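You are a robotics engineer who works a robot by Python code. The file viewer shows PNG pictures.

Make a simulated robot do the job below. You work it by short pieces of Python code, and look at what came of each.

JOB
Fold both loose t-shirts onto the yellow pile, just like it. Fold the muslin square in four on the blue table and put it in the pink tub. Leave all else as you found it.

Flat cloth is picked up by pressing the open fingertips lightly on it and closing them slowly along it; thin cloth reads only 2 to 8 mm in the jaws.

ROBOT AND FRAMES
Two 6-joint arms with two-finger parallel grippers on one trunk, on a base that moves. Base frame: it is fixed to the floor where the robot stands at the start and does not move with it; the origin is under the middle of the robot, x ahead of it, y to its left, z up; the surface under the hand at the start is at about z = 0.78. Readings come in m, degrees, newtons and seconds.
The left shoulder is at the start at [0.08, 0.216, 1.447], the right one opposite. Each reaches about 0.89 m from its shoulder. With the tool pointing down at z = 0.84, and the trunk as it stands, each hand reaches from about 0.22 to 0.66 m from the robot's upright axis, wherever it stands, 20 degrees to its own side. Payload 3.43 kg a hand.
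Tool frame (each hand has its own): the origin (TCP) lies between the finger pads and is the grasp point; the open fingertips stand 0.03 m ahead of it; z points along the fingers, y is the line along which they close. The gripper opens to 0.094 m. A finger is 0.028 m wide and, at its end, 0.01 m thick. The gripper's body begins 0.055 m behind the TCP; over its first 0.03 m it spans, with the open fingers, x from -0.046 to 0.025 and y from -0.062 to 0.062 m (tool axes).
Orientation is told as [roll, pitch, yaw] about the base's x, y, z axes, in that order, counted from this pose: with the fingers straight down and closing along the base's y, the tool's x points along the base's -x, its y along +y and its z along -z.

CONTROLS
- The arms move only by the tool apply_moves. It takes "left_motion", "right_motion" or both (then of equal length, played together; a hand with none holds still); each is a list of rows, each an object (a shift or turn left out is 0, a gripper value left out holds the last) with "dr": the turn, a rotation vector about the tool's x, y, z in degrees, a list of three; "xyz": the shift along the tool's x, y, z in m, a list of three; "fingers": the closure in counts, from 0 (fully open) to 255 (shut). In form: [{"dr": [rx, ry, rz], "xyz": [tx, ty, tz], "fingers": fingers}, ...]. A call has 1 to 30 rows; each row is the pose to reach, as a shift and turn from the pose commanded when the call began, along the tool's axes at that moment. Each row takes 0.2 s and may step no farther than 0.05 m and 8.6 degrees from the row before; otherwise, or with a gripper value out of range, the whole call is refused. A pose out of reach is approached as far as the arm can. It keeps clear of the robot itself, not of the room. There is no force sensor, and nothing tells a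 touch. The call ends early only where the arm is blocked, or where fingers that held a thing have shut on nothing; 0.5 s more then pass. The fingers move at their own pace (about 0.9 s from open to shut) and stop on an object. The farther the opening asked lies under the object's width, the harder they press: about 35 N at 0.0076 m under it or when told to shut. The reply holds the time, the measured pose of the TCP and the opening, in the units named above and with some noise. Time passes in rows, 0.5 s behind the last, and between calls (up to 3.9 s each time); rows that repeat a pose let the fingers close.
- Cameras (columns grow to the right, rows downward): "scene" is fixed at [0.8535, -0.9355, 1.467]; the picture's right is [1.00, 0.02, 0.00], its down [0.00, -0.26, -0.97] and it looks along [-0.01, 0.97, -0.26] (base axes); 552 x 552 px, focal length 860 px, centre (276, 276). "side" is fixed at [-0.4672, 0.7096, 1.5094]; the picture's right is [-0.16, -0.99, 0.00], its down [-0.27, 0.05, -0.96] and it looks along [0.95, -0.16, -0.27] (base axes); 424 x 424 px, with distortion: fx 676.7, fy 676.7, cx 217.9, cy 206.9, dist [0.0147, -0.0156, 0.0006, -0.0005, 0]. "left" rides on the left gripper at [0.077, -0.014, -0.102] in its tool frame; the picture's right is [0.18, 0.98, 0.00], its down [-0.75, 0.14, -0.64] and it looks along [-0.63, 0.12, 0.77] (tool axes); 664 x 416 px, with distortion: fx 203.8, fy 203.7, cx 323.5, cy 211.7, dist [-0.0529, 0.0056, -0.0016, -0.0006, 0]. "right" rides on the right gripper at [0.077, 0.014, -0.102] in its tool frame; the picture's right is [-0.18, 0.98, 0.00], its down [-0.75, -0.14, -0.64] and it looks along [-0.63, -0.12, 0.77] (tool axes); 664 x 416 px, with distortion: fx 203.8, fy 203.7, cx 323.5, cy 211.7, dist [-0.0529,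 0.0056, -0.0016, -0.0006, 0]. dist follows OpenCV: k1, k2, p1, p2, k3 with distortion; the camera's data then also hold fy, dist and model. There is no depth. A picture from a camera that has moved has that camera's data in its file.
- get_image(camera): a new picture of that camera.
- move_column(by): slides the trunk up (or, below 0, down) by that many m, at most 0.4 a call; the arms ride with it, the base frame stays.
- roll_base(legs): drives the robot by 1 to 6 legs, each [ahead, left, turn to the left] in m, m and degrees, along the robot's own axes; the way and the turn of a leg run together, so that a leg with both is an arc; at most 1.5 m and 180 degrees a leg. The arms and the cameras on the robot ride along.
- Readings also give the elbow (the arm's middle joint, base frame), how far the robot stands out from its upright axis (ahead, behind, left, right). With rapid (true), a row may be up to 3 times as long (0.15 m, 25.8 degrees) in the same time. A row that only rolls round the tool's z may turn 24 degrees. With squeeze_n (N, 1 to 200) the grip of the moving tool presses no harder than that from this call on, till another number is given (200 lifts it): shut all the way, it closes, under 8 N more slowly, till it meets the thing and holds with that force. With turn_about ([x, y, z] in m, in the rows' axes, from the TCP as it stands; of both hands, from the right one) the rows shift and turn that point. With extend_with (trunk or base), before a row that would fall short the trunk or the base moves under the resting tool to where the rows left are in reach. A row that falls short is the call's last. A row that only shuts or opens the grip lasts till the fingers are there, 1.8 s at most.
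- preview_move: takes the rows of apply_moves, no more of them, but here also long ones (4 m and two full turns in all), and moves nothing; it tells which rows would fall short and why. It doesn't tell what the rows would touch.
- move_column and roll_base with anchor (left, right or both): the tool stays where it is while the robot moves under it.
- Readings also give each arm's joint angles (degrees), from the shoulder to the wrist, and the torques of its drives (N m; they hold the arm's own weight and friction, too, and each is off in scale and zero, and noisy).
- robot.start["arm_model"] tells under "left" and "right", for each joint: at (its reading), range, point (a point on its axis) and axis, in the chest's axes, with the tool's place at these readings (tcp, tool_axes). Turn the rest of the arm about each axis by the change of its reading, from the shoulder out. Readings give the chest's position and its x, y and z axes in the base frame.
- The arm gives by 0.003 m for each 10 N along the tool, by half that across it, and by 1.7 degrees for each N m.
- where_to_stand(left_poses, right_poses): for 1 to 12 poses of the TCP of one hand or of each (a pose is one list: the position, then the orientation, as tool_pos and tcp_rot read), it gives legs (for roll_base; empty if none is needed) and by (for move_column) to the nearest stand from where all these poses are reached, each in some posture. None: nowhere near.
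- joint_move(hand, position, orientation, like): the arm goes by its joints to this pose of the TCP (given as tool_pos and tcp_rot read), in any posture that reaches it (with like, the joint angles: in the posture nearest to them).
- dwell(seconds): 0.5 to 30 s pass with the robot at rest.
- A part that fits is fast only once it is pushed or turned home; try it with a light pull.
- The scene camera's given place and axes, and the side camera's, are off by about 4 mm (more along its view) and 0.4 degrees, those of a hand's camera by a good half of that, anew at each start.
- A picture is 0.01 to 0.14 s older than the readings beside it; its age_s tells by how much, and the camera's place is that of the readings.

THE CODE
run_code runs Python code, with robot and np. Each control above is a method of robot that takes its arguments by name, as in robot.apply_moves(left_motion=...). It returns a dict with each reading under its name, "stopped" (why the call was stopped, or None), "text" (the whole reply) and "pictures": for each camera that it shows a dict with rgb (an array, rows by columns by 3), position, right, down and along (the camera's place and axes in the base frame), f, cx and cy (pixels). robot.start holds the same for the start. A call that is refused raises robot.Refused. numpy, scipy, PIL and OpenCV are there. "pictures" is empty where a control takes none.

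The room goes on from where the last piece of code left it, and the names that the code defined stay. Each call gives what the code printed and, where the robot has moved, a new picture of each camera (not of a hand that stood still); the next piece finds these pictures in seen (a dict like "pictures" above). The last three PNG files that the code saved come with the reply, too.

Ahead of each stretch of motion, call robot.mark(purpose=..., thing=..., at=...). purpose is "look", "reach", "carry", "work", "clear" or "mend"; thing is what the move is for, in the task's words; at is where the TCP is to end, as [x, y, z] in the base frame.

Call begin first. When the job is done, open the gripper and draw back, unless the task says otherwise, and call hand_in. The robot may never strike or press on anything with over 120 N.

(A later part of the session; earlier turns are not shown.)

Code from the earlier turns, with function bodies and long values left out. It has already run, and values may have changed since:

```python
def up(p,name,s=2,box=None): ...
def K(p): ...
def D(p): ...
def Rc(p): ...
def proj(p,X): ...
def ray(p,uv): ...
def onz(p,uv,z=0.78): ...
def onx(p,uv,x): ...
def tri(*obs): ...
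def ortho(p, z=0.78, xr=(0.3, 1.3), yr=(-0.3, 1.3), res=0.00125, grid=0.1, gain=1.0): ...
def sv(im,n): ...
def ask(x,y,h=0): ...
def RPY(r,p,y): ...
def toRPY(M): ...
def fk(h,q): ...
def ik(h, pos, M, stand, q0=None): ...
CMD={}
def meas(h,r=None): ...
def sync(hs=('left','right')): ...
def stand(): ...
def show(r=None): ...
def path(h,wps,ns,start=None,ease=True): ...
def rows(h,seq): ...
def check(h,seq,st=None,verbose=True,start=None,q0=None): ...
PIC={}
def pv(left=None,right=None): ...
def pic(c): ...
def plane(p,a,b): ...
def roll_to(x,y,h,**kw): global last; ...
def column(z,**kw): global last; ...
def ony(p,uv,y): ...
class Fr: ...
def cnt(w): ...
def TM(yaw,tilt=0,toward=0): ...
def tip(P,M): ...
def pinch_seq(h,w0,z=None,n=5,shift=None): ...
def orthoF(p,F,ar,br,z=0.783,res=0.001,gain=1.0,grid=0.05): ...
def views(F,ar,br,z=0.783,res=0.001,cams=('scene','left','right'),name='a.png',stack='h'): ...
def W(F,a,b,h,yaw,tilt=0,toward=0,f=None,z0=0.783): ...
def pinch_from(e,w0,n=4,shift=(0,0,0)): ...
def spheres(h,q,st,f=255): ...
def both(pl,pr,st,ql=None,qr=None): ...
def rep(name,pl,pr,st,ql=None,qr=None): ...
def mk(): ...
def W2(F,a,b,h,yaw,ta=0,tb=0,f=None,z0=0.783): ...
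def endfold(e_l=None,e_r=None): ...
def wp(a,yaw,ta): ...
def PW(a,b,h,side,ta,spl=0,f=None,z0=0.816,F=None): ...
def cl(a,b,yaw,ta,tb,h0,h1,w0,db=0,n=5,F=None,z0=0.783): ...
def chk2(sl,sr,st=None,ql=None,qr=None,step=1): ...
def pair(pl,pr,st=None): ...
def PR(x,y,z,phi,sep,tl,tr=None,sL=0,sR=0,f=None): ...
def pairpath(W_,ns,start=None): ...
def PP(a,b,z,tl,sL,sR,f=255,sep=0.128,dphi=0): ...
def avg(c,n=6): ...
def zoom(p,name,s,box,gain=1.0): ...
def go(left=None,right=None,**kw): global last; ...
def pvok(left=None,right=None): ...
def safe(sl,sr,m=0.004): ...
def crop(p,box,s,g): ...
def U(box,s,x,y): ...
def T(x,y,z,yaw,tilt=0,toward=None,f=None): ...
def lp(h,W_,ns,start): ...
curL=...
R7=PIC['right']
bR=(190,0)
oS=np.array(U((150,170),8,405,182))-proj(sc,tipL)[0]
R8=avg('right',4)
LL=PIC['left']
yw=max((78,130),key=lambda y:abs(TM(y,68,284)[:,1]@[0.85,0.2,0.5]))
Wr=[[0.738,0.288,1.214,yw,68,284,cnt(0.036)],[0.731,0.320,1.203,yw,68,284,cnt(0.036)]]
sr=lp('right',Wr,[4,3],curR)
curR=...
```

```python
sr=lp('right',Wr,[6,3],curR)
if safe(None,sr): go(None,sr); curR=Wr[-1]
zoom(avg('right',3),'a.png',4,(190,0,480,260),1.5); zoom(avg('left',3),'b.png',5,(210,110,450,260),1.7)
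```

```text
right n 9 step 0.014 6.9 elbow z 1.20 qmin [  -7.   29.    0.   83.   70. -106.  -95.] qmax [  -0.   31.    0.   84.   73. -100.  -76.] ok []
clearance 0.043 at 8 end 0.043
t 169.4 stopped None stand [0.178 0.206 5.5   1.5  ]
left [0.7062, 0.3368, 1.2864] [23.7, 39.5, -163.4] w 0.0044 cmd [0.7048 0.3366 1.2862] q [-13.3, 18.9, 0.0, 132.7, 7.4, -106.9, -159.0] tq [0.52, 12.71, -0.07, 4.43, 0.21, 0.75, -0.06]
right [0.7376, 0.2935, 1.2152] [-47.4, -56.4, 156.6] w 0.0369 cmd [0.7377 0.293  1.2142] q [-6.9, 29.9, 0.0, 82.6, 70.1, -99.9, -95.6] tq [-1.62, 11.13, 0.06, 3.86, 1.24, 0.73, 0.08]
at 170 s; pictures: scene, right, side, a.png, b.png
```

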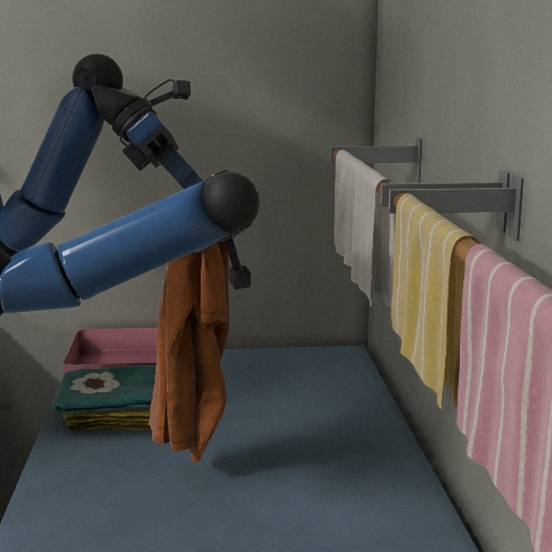

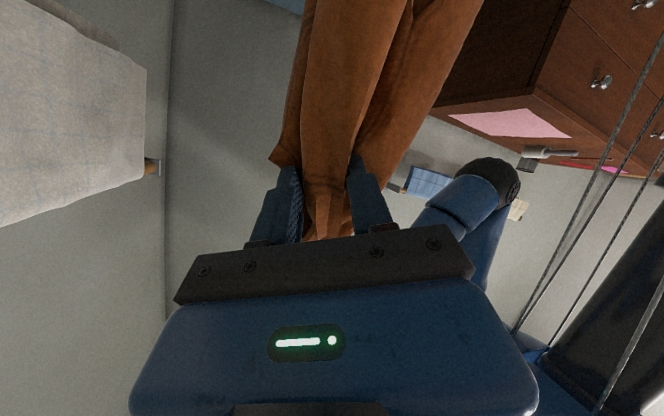

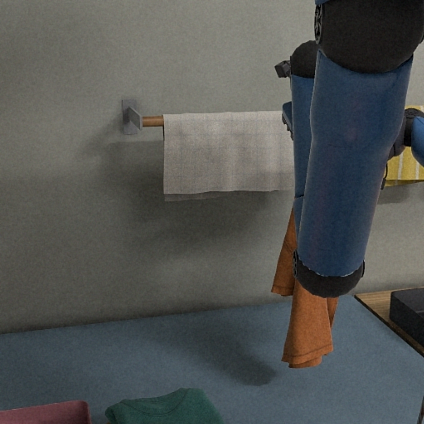

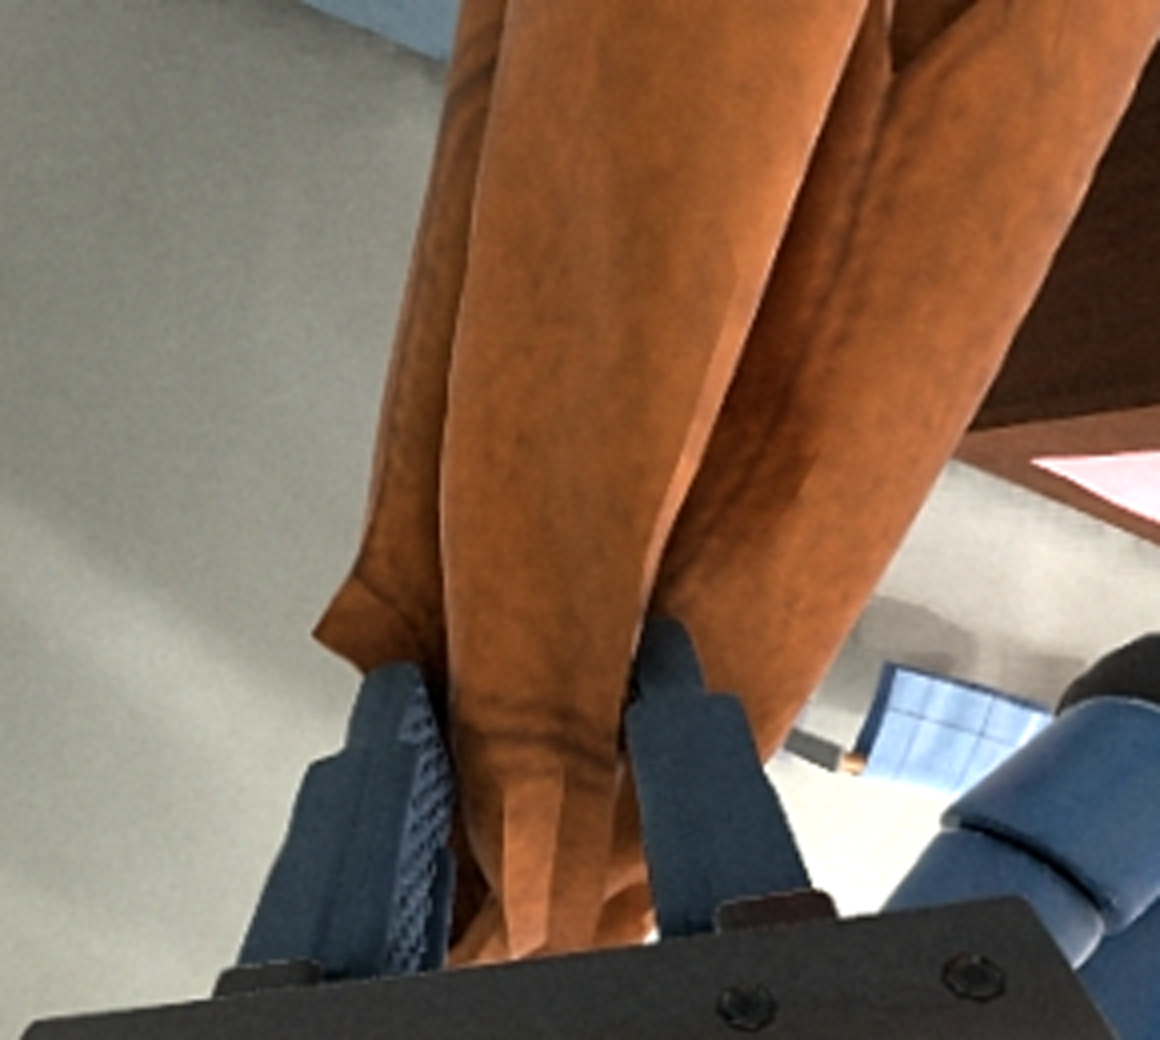

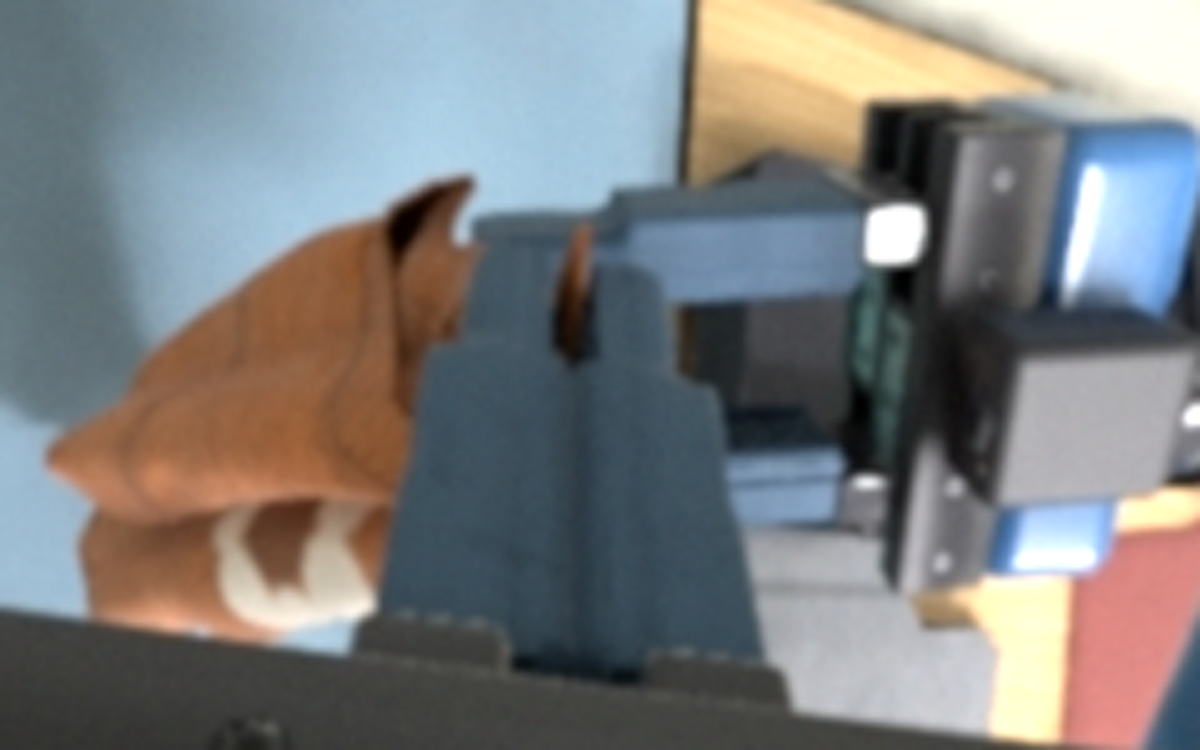

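```python
e=CMD['right']; robot.mark(purpose='work',thing='orange t-shirt, grip its shoulder',at=e[0].tolist())
go(None,[(e[0],e[1],f) for f in (190,215,255,255)]); curR[6]=255
zoom(avg('right',3),'a.png',4,(190,0,480,260),1.5)
```

```text
t 172.3 stopped None stand [0.178 0.206 5.5   1.5  ]
left [0.7062, 0.3365, 1.2864] [23.7, 39.5, -163.4] w 0.0044 cmd [0.7048 0.3366 1.2862] q [-13.3, 18.9, 0.0, 132.7, 7.4, -106.8, -159.0] tq [0.42, 12.75, -0.09, 4.51, 0.15, 0.72, -0.04]
right [0.738, 0.2934, 1.2152] [-47.3, -56.5, 156.5] w 0.0034 cmd [0.7377 0.293  1.2142] q [-6.9, 30.0, 0.0, 82.5, 70.1, -99.9, -95.6] tq [-0.68, 11.13, 0.68, 3.41, 1.22, 0.56, 0.07]
at 173 s; pictures: scene, right, side, a.png
```

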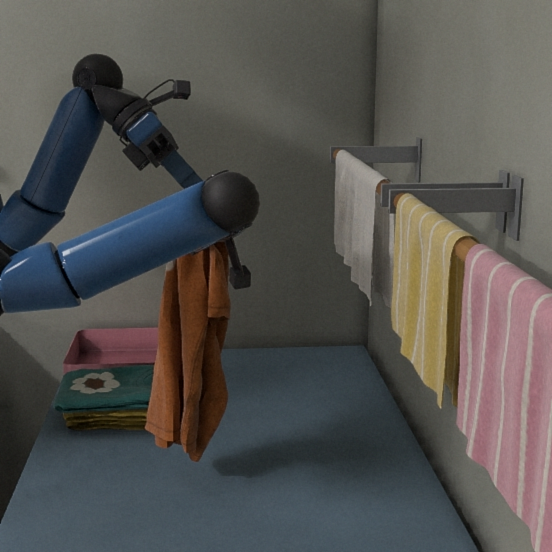

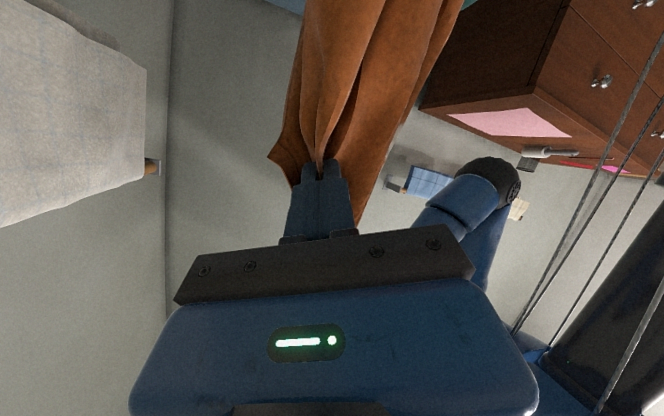

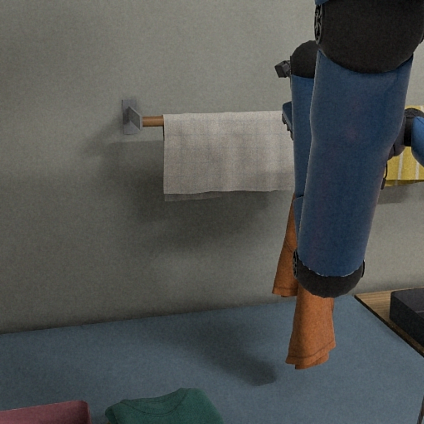

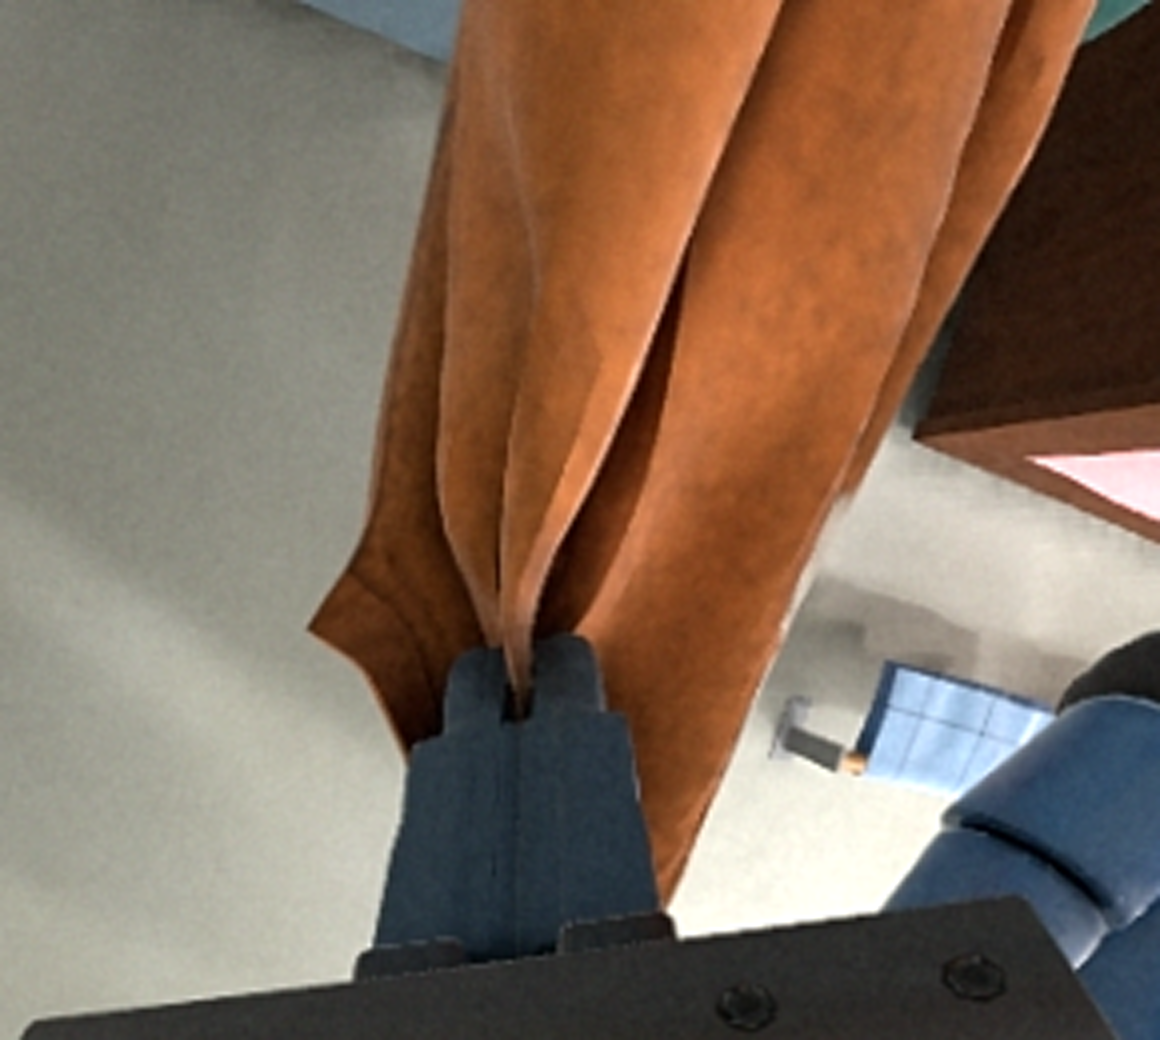

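```python
Wl=[[0.728,0.365,1.245,-168,46,150,255],[0.728,0.368,1.245,-166,46,146,cnt(0.035)],[0.70,0.43,1.27,-150,50,130,cnt(0.04)],[0.68,0.50,1.22,-122,58,112,cnt(0.045)],[0.70,0.49,1.12,-92,68,100,cnt(0.045)]]
Wr=[[0.731,0.318,1.225,128,66,282,255],[0.731,0.316,1.235,126,64,278,255],[0.731,0.30,1.27,118,58,262,255],[0.735,0.275,1.315,103,54,230,255],[0.74,0.26,1.33,90,54,200,255]]
ns=[3,3,5,7,8]
sl=lp('left',Wl,ns,curL); sr=lp('right',Wr,ns,curR)
if safe(sl,sr):
    robot.mark(purpose='reach',thing='orange t-shirt, its other shoulder',at=sl[-1][0].tolist()); go(sl,sr); curL,curR=Wl[-1],Wr[-1]
```

```text
left n 26 step 0.021 5.9 elbow z 1.16 qmin [  -8.   17.    0.   75.   15. -114. -158.] qmax [  29.   25.    0.  132.   71. -104. -101.] BAD [(12, np.float64(0.002), np.float64(1.1)), (13, np.float64(0.003), np.float64(1.8)), (14, np.float64(0.004), np.float64(2.5)), (15, np.float64(0.005), np.float64(3.2)), (16, np.float64(0.006), np.float64(3.7)), (17, np.float64(0.006), np.float64(3.9)), (18, np.float64(0.007), np.float64(4.0)), (19, np.float64(0.007), np.float64(3.9))]
right n 26 step 0.009 4.1 elbow z 1.19 qmin [ -29.   24.    0.   85.  -12. -104.  -93.] qmax [  -7.   30.    0.  133.   70. -100.  -64.] ok []
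clearance 0.027 at 5 end 0.269
at 173 s; pictures: none, as the robot has not moved
```

```python
Wl=[[0.728,0.365,1.245,-168,46,150,255],[0.728,0.368,1.245,-166,46,148,cnt(0.035)],[0.705,0.42,1.25,-148,52,143,cnt(0.04)],[0.69,0.46,1.18,-115,60,130,cnt(0.045)],[0.69,0.44,1.10,-72,68,118,cnt(0.045)]]
sl=lp('left',Wl,ns,curL); sr=lp('right',Wr,ns,curR)
if safe(sl,sr):
    robot.mark(purpose='reach',thing='orange t-shirt, its other shoulder',at=sl[-1][0].tolist()); go(sl,sr); curL,curR=Wl[-1],Wr[-1]
    zoom(avg('scene',6),'a.png',4,(120,120,290,480),2.0); zoom(avg('left',3),'b.png',4,(170,0,500,260),1.6)
```

```text
left n 26 step 0.021 6.7 elbow z 1.15 qmin [  -8.    8.    0.   96.   15. -105. -158.] qmax [ 26.  17.   0. 132.  69. -97. -88.] ok []
right n 26 step 0.009 4.1 elbow z 1.19 qmin [ -29.   24.    0.   85.  -12. -104.  -93.] qmax [  -7.   30.    0.  133.   70. -100.  -64.] ok []
clearance 0.026 at 5 end 0.26
t 178.8 stopped None stand [0.178 0.206 5.5   1.5  ]
left [0.678, 0.4643, 1.1114] [23.2, -65.9, -87.0] w 0.045 cmd [0.6769 0.4646 1.1112] q [24.7, 8.5, 0.0, 95.5, 69.0, -96.8, -87.6] tq [0.67, 11.6, -0.1, 6.06, 1.43, 0.04, -0.07]
right [0.7167, 0.252, 1.3482] [-52.3, -15.9, 97.8] w 0.0032 cmd [0.7172 0.2517 1.3476] q [-29.4, 25.8, 0.0, 131.7, -12.4, -104.1, -64.4] tq [-1.08, 8.98, 0.07, 2.98, -0.06, 1.34, 0.12]
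at 181 s; pictures: scene, right, left, side, a.png, b.png
```

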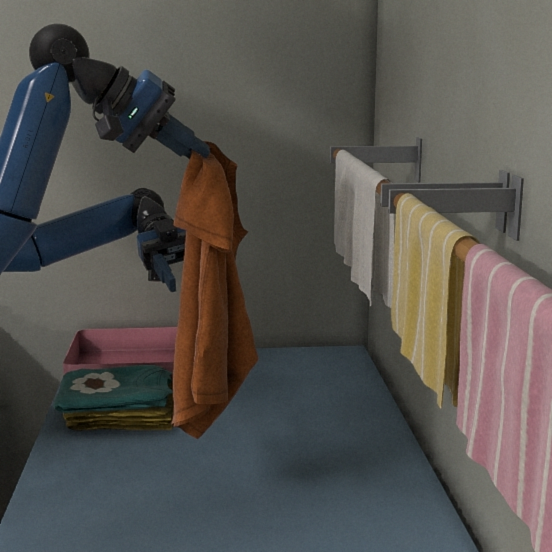

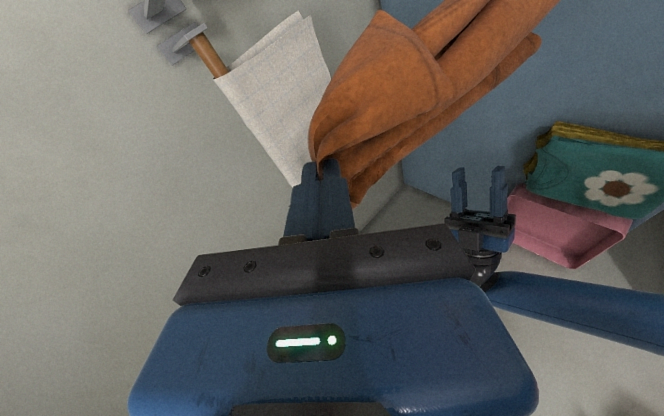

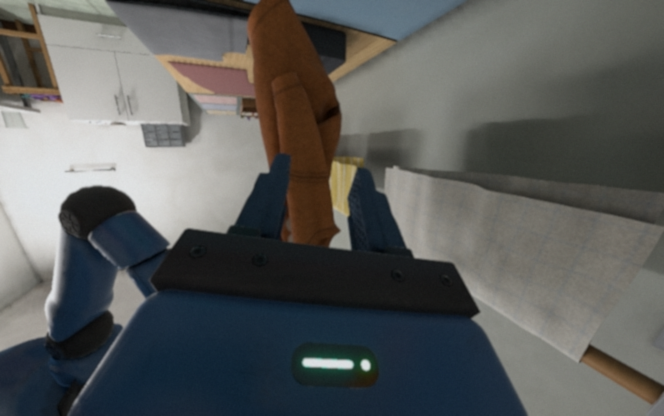

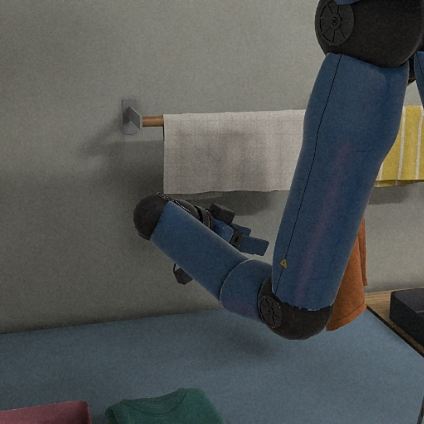

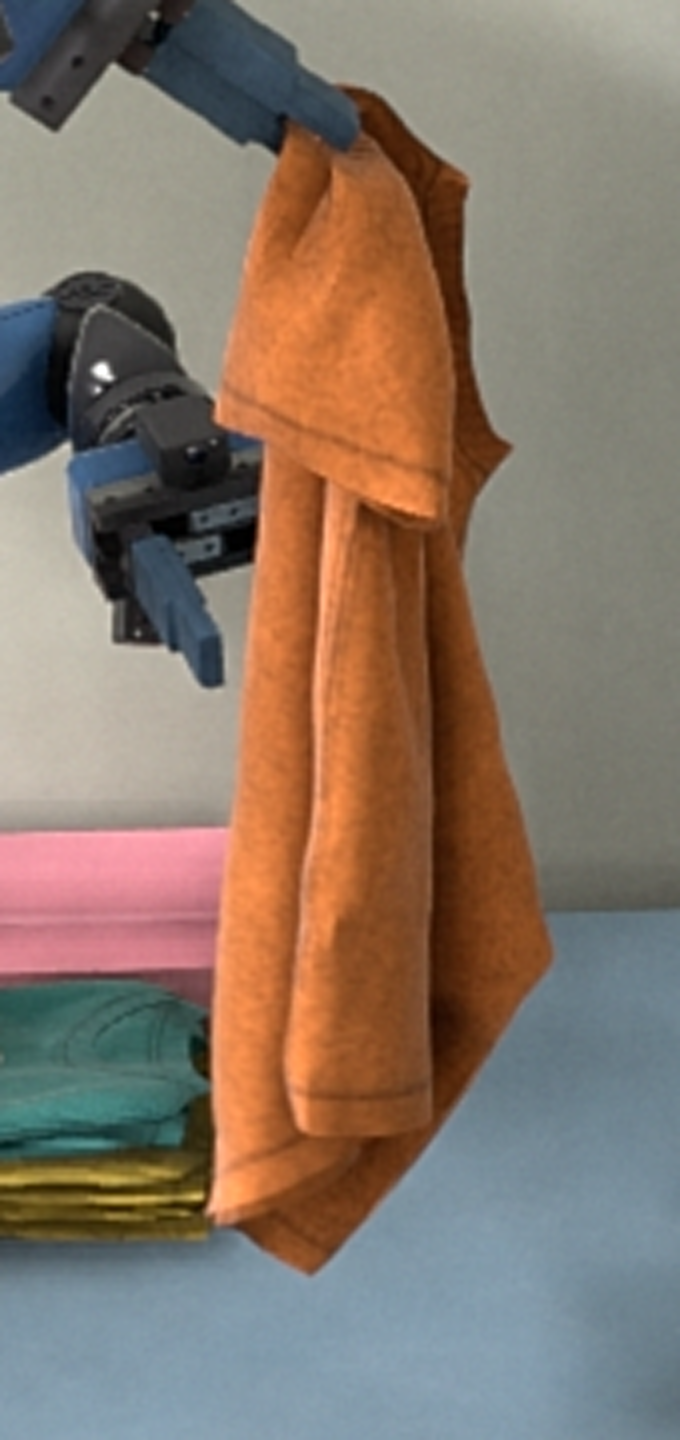

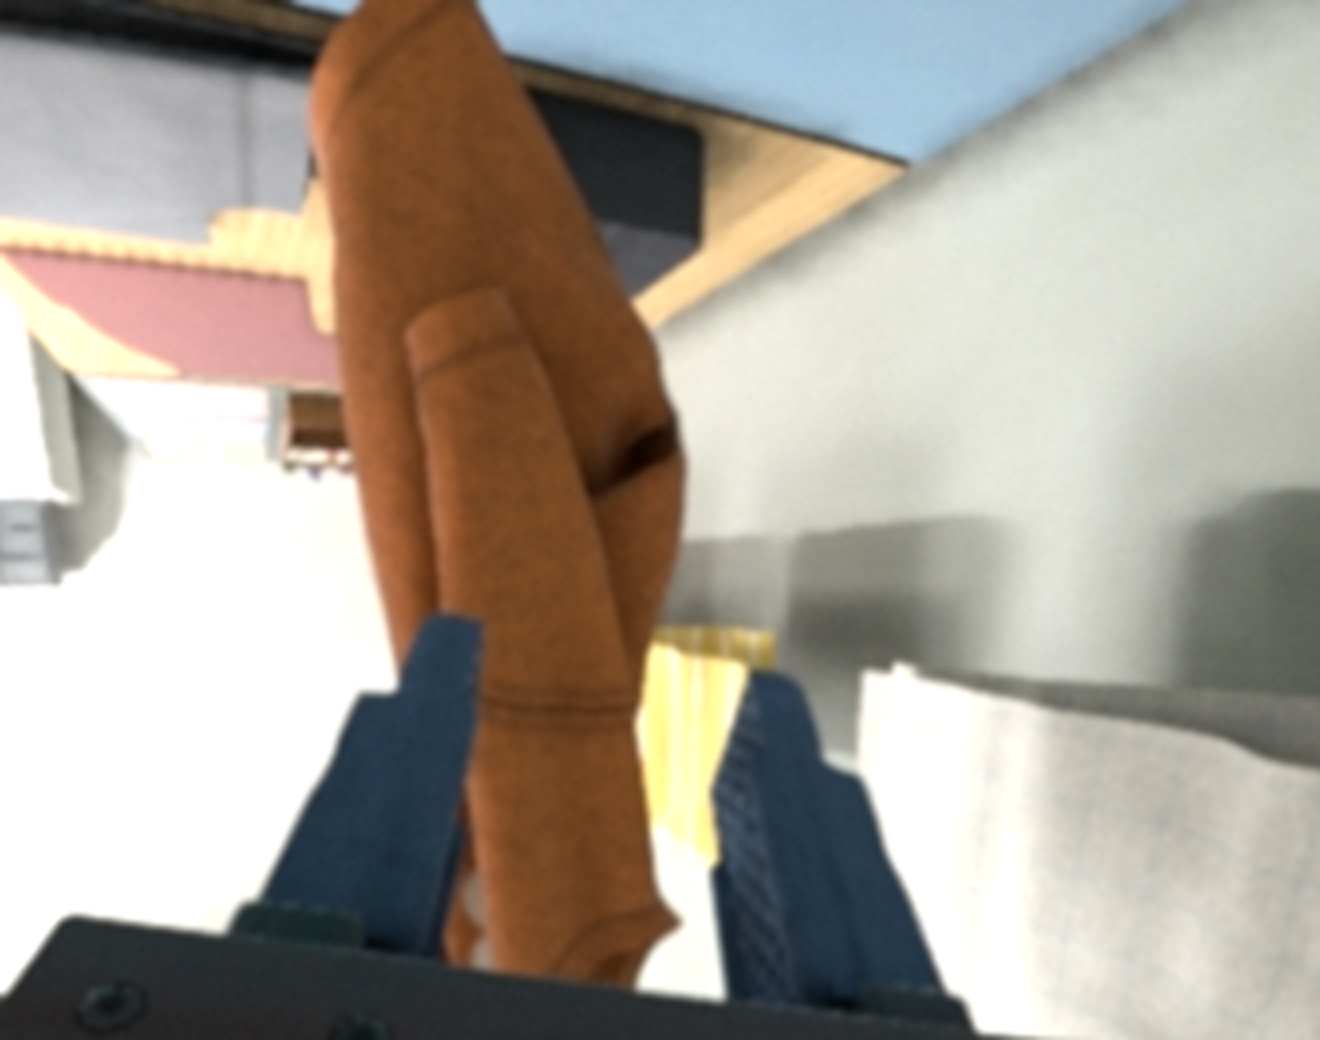

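```python
L9=PIC['left']; sc=PIC['scene']; bL=(170,0)
X,e_=tri((sc,np.array(U((120,120),4,512,448))-oS),(L9,U(bL,4,681,921))); print('neck',X,e_)
X2,e_=tri((sc,np.array(U((120,120),4,512,448))),(L9,U(bL,4,681,921))); print('neck raw',X2,e_)
d=ray(L9,U(bL,4,632,715))[0]
for t in np.arange(0.22,0.34,0.02): p=L9['position']+d*t; print(round(t,2),p.round(3),np.linalg.norm(p-X).round(3),(proj(sc,p)[0]+oS).round())
```

```text
neck [0.7969 0.3055 1.213 ] [0.0004, 0.0004]
neck raw [0.7913 0.3149 1.2067] [0.002, 0.002]
0.22 [0.726 0.386 1.11 ] 0.149 [206. 285.]
0.24 [0.736 0.368 1.113] 0.133 [211. 286.]
0.26 [0.745 0.351 1.116] 0.119 [216. 287.]
0.28 [0.755 0.334 1.119] 0.107 [222. 288.]
0.3 [0.765 0.317 1.122] 0.097 [227. 289.]
0.32 [0.775 0.3   1.125] 0.091 [233. 290.]
0.34 [0.784 0.282 1.128] 0.089 [239. 291.]
at 181 s; pictures: none, as the robot has not moved
```

```python
Wl=[[0.752,0.360,1.140,-76,68,106,cnt(0.04)]]
sl=lp('left',Wl,[7],curL)
if safe(sl,None): go(sl); curL=Wl[-1]
L10=avg('left',4); zoom(L10,'b.png',4,(170,0,500,260),1.6)
```

```text
left n 7 step 0.016 1.7 elbow z 1.15 qmin [ 12.  10.   0.  86.  69. -97. -86.] qmax [ 23.  21.   0.  95.  69. -97. -77.] ok []
clearance 0.186 at 6 end 0.186
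t 183.4 stopped None stand [0.178 0.206 5.5   1.5  ]
left [0.7456, 0.3865, 1.1512] [5.5, -67.8, -80.1] w 0.0391 cmd [0.7443 0.3867 1.1512] q [11.8, 21.0, 0.0, 85.4, 69.0, -97.2, -77.5] tq [0.52, 15.64, -0.04, 5.63, 1.5, 0.21, -0.06]
right [0.7169, 0.252, 1.3483] [-52.3, -15.9, 97.8] w 0.0032 cmd [0.7172 0.2517 1.3476] q [-29.3, 25.8, 0.0, 131.7, -12.3, -104.1, -64.4] tq [-1.23, 8.97, -0.07, 2.42, -0.14, 1.28, 0.08]
at 183 s; pictures: scene, left, side, b.png
```

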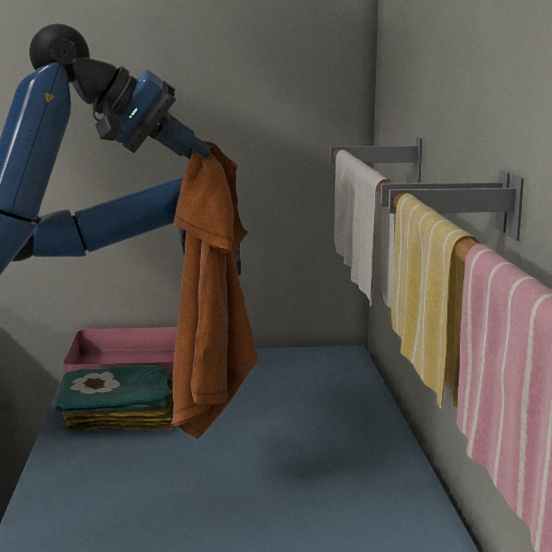

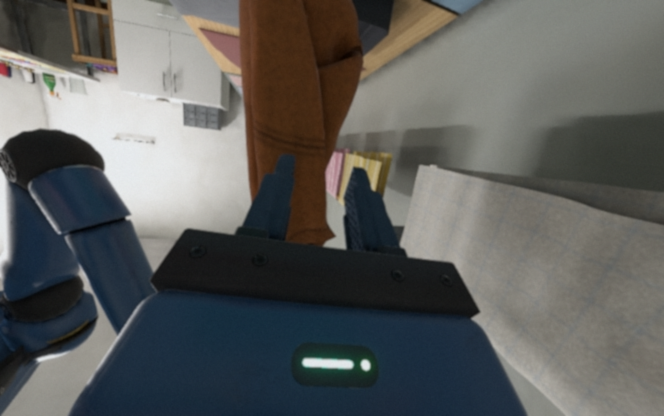

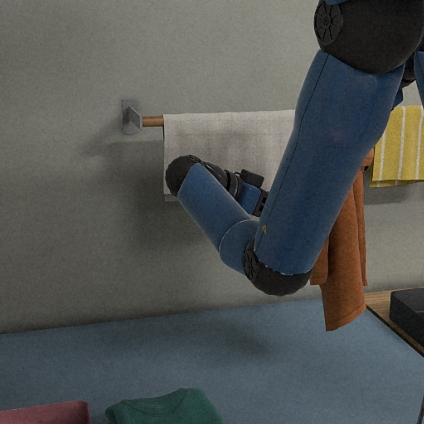

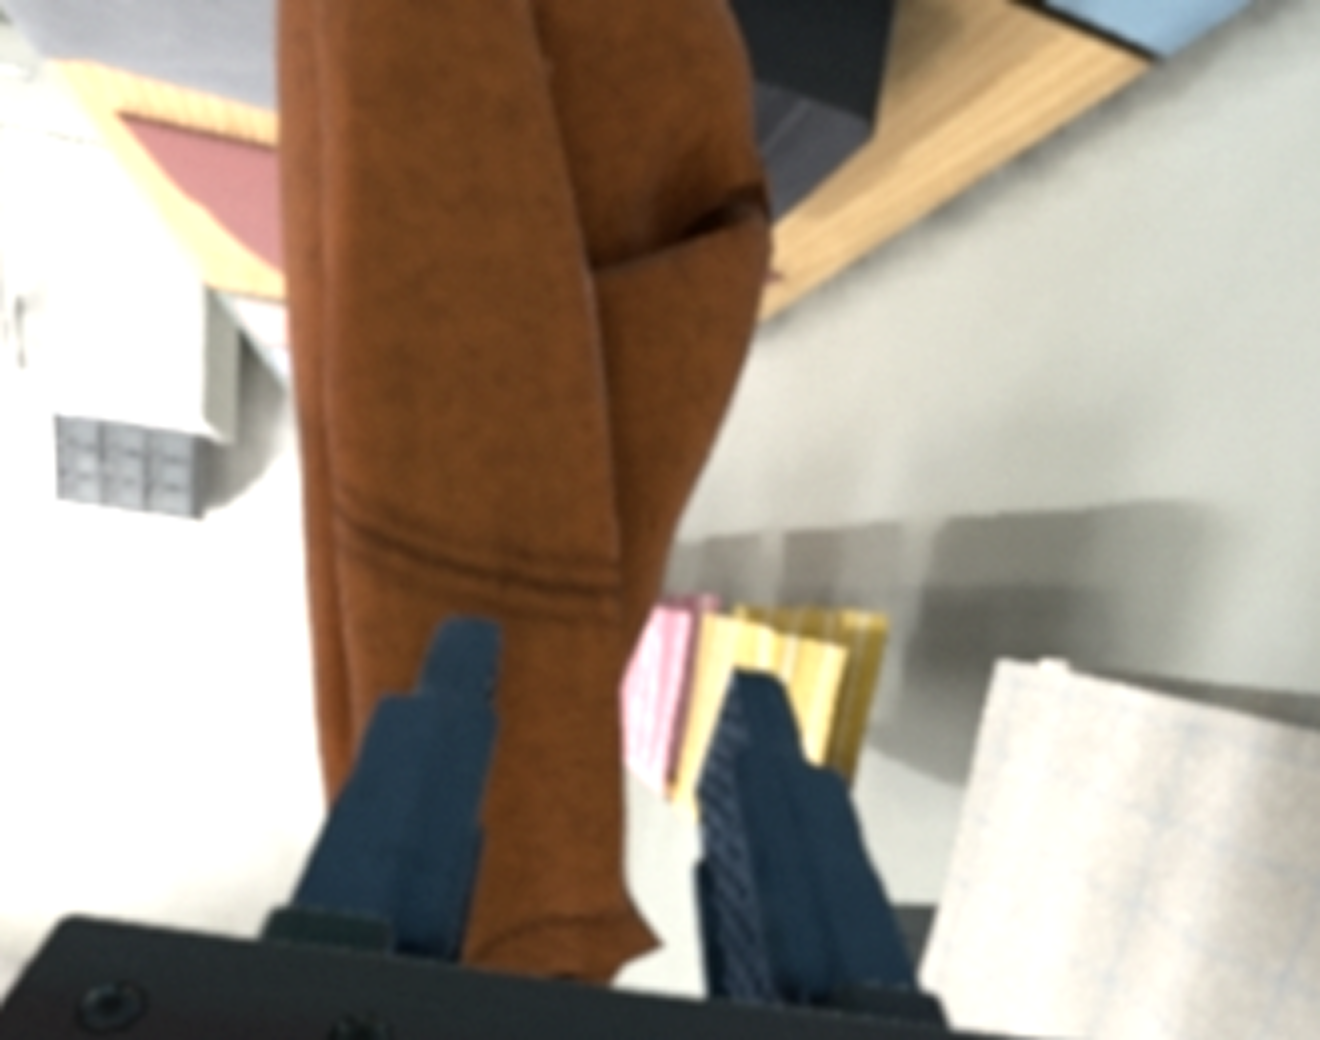

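```python
for nm,a_,b_ in (('shoulder',(634,715),(618,587)),('neck',(681,921),(662,943)),('armpit fold',(595,493),(592,270)),('body tip',(675,425),(768,200))):
    print(nm,tri((L9,U(bL,4,*a_)),(L10,U(bL,4,*b_))))
# seam shape: intersect rays of both views
for u in ((618,587),(540,580),(460,565),(400,545),(340,510)):
    d=ray(L10,U(bL,4,*u))[0]; best=min(np.arange(0.1,0.3,0.002),key=lambda t:abs((proj(L9,L10['position']+d*t)[0][1]+.5)*4-713)); p=L10['position']+d*best; print(u,p.round(3),((proj(L9,p)[0]-[170,0]+.5)*4).round())
```

```text
shoulder (array([0.7596, 0.3301, 1.1184]), [0.0019, 0.0019])
neck (array([0.7979, 0.3038, 1.2143]), [0.0, 0.0])
armpit fold (array([0.757 , 0.2992, 1.0472]), [0.0021, 0.0021])
body tip (array([0.8035, 0.2814, 1.0164]), [0.001, 0.001])
(618, 587) [0.756 0.343 1.117] [649. 713.]
(540, 580) [0.743 0.331 1.118] [597. 713.]
(460, 565) [0.727 0.33  1.117] [551. 713.]
(400, 545) [0.714 0.338 1.115] [525. 713.]
(340, 510) [0.703 0.36  1.111] [516. 713.]
at 183 s; pictures: none, as the robot has not moved
```

```python
Wl=[[0.753,0.335,1.128,-76,68,106,cnt(0.04)],[0.759,0.305,1.116,-76,68,106,cnt(0.04)]]
sl=lp('left',Wl,[2,3],curL)
if safe(sl,None): go(sl); curL=Wl[-1]
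zoom(avg('left',3),'b.png',4,(170,0,500,260),2.0)
```

```text
left n 5 step 0.015 0.0 elbow z 1.17 qmin [  5.  19.   0.  84.  67. -95. -78.] qmax [ 10.  20.   0.  86.  69. -90. -77.] ok []
clearance 0.163 at 4 end 0.163
t 184.9 stopped None stand [0.178 0.206 5.5   1.5  ]
left [0.7523, 0.3315, 1.1275] [5.6, -67.7, -80.1] w 0.0391 cmd [0.7513 0.3317 1.1272] q [5.1, 19.4, 0.0, 83.5, 67.2, -89.9, -78.4] tq [0.36, 15.21, -0.13, 6.01, 1.5, 0.17, 0.03]
right [0.7167, 0.2521, 1.3484] [-52.3, -15.9, 97.8] w 0.0032 cmd [0.7172 0.2517 1.3476] q [-29.3, 25.8, 0.0, 131.7, -12.3, -104.1, -64.4] tq [-1.52, 8.24, 0.33, 2.04, -0.16, 1.27, 0.03]
at 185 s; pictures: scene, left, side, b.png
```

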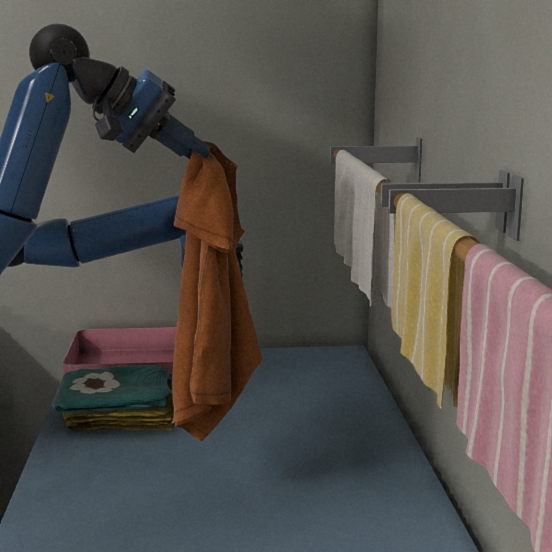

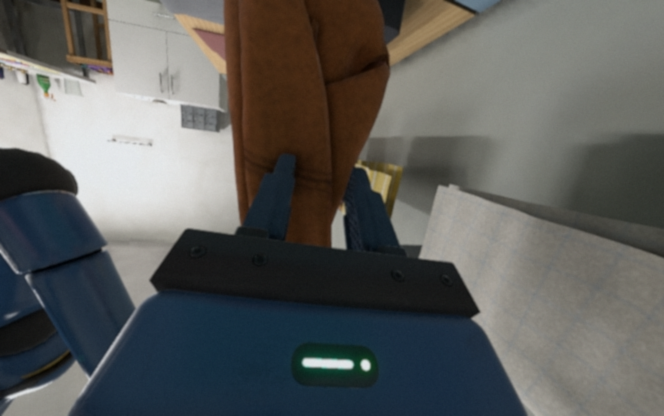

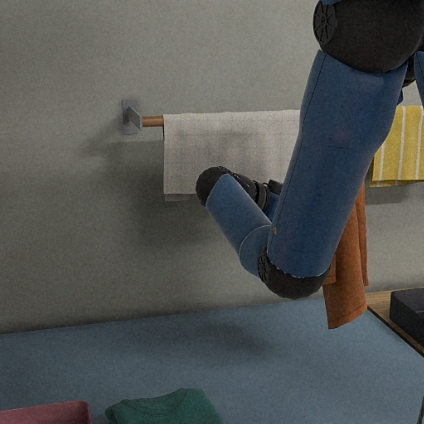

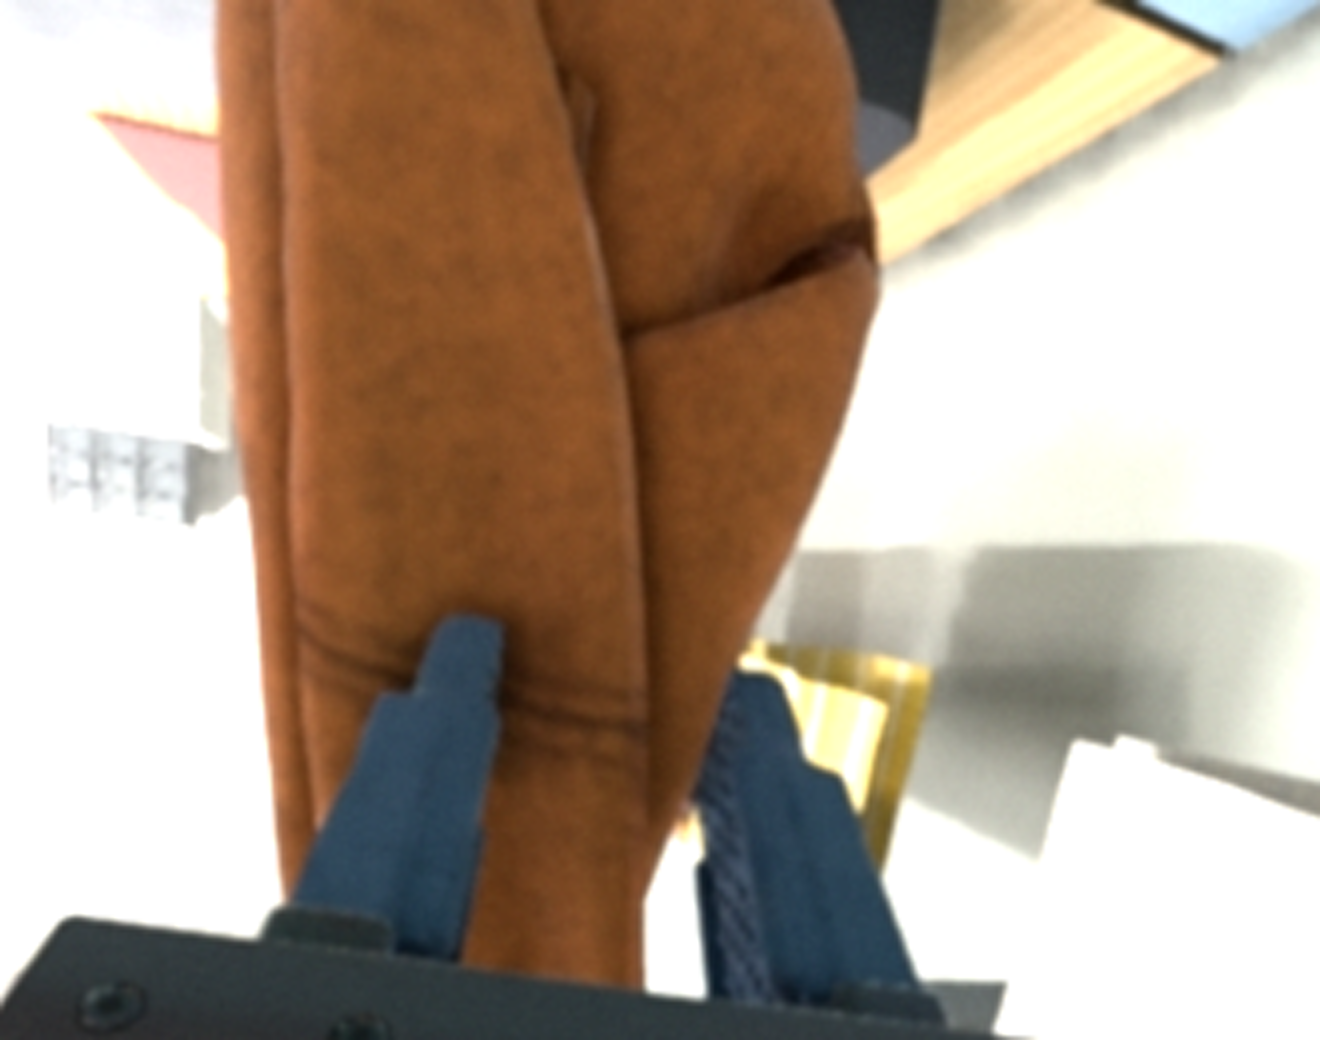

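```python
Wl=[[0.745,0.345,1.130,-82,68,100,cnt(0.04)],[0.735,0.365,1.138,-86,68,96,cnt(0.04)]]; Wr=[[0.74,0.26,1.33,108,54,203,255],[0.74,0.26,1.33,130,54,206,255]]
sl=lp('left',Wl,[4,4],curL); sr=lp('right',Wr,[4,4],curR)
if safe(sl,sr):
    robot.mark(purpose='mend',thing='orange t-shirt, turn its shoulder edge toward the hand',at=sl[-1][0].tolist()); go(sl,sr); curL,curR=Wl[-1],Wr[-1]
robot.dwell(seconds=1.5)
L11=avg('left',3); zoom(L11,'b.png',4,(170,0,500,260),2.0)
```

```text
left n 8 step 0.013 1.7 elbow z 1.17 qmin [   7.   20.    0.   80.   68. -106.  -83.] qmax [ 12.  24.   0.  83.  71. -93. -79.] ok []
right n 8 step 0.000 5.6 elbow z 1.19 qmin [ -29.   25.    0.  132.  -11. -104. -102.] qmax [ -26.   25.    0.  133.   -4. -104.  -68.] ok []
clearance 0.169 at 0 end 0.2
t 187.2 stopped None stand [0.178 0.206 5.5   1.5  ]
left [0.7338, 0.3927, 1.1498] [5.3, -67.8, -89.7] w 0.0391 cmd [0.7321 0.3927 1.1492] q [12.5, 24.8, 0.0, 79.1, 70.6, -105.9, -83.3] tq [0.5, 16.37, -0.08, 5.43, 1.49, 0.03, 0.01]
right [0.7185, 0.2498, 1.3488] [-53.0, 11.3, 124.5] w 0.0032 cmd [0.7182 0.2494 1.3476] q [-25.9, 25.7, 0.0, 132.2, -4.3, -104.1, -102.1] tq [-1.62, 8.67, 0.51, 2.88, -0.05, 1.21, -0.02]
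at 189 s; pictures: scene, right, left, side, b.png
```

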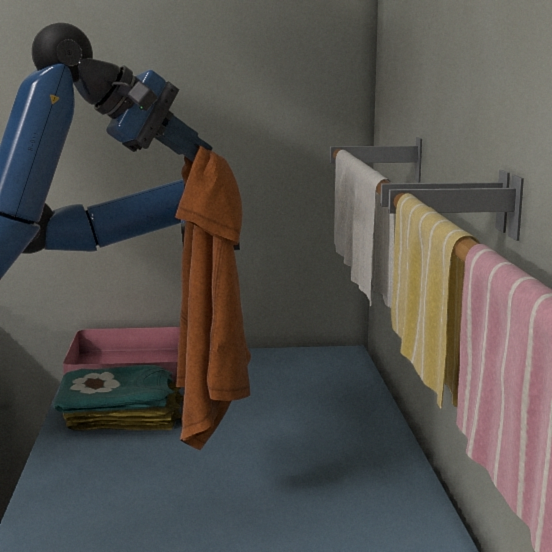

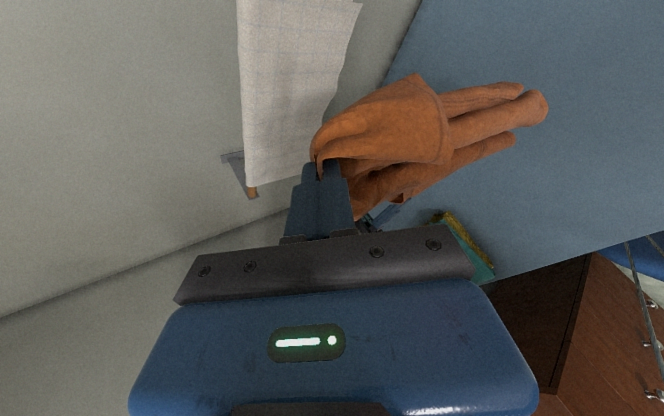

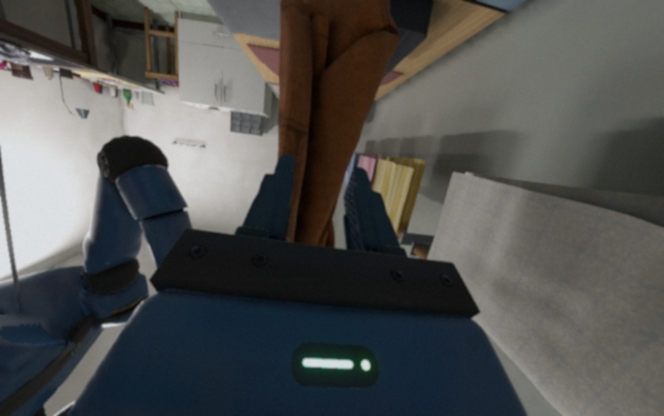

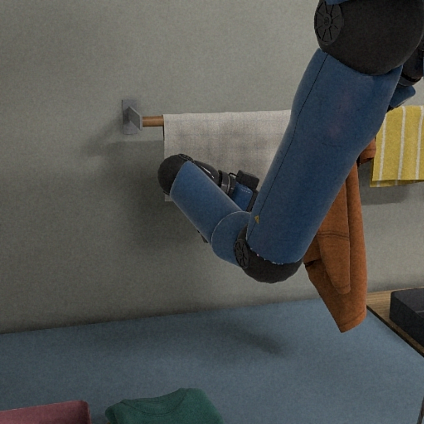

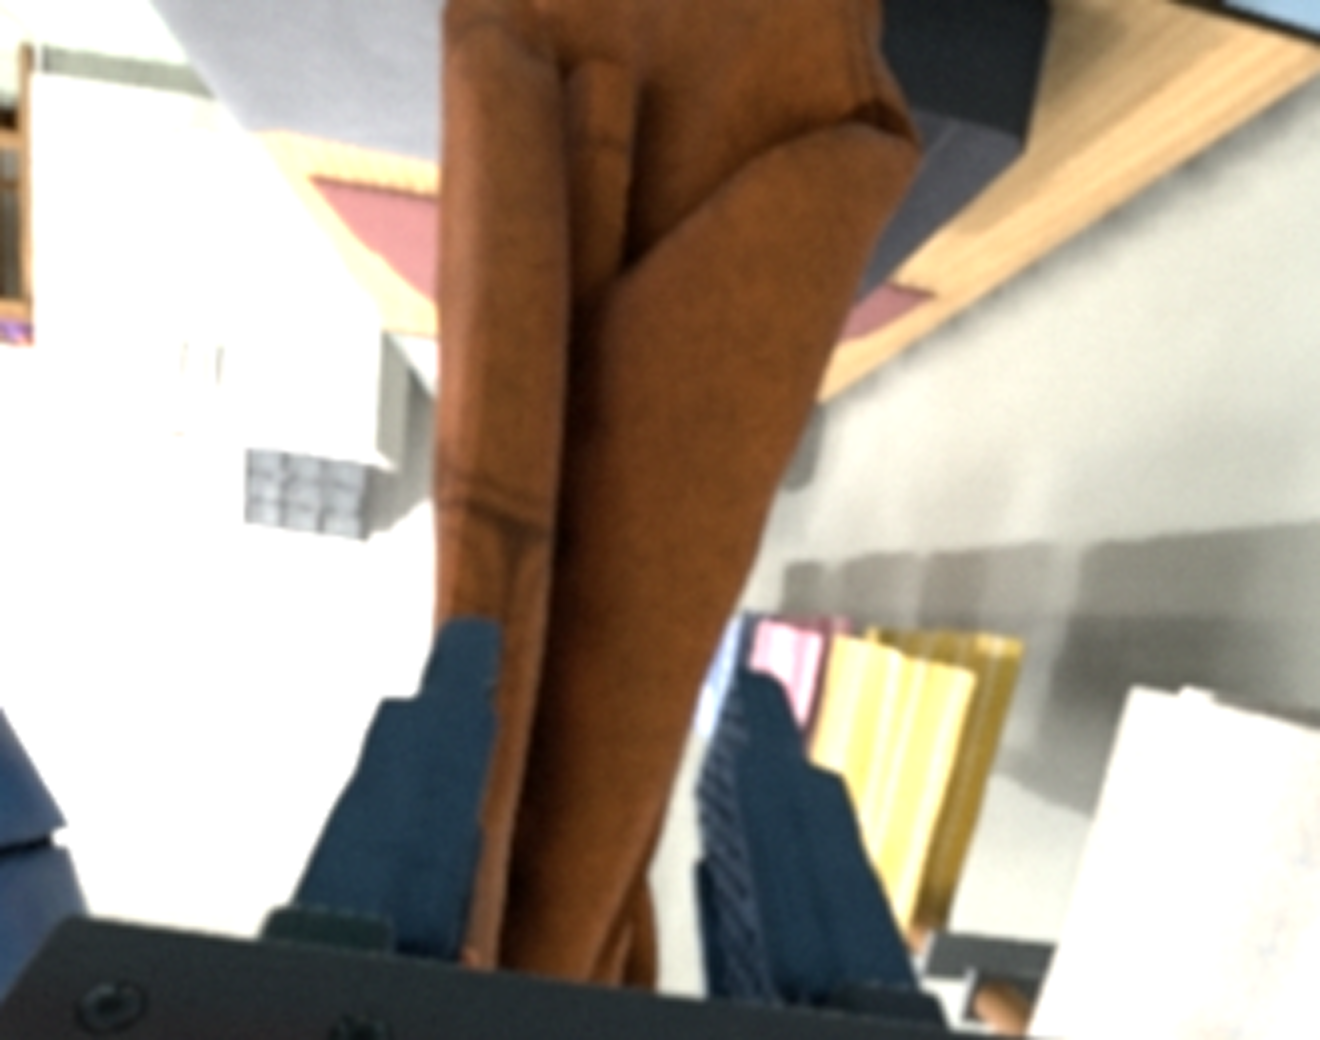

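```python
d=ray(L11,U(bL,4,515,528))[0]
for t in np.arange(0.16,0.25,0.015): print(round(t,3),(L11['position']+d*t).round(3))
zoom(avg('side',6),'a.png',7,(280,170,390,300),1.8)
Wl=[[0.714,0.348,1.122,-88,68,94,cnt(0.04)]]
sl=lp('left',Wl,[3],curL)
if safe(sl,None):
    robot.mark(purpose='reach',thing='orange t-shirt, its other shoulder',at=sl[-1][0].tolist()); go(sl); curL=Wl[-1]
L12=avg('left',3); zoom(L12,'b.png',4,(170,0,500,260),2.0)
```

```text
0.16 [0.715 0.356 1.108]
0.175 [0.715 0.341 1.107]
0.19 [0.716 0.326 1.106]
0.205 [0.717 0.311 1.105]
0.22 [0.717 0.296 1.105]
0.235 [0.718 0.281 1.104]
left n 3 step 0.010 0.7 elbow z 1.18 qmin [  11.   21.    0.   80.   71. -106.  -84.] qmax [  12.   23.    0.   82.   71. -106.  -83.] ok []
clearance 0.2 at 1 end 0.2
t 190.2 stopped None stand [0.178 0.206 5.5   1.5  ]
left [0.7129, 0.3752, 1.1331] [5.0, -67.8, -91.1] w 0.0391 cmd [0.7121 0.3757 1.1332] q [11.1, 21.2, 0.0, 81.7, 70.4, -105.9, -84.3] tq [0.43, 15.35, 0.0, 5.54, 1.47, 0.02, -0.04]
right [0.7182, 0.2496, 1.3489] [-53.1, 11.3, 124.4] w 0.0032 cmd [0.7182 0.2494 1.3476] q [-25.9, 25.7, 0.0, 132.3, -4.3, -104.1, -102.0] tq [-0.97, 8.61, 0.08, 2.49, 0.02, 1.3, -0.01]
at 190 s; pictures: scene, left, side, a.png, b.png
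```

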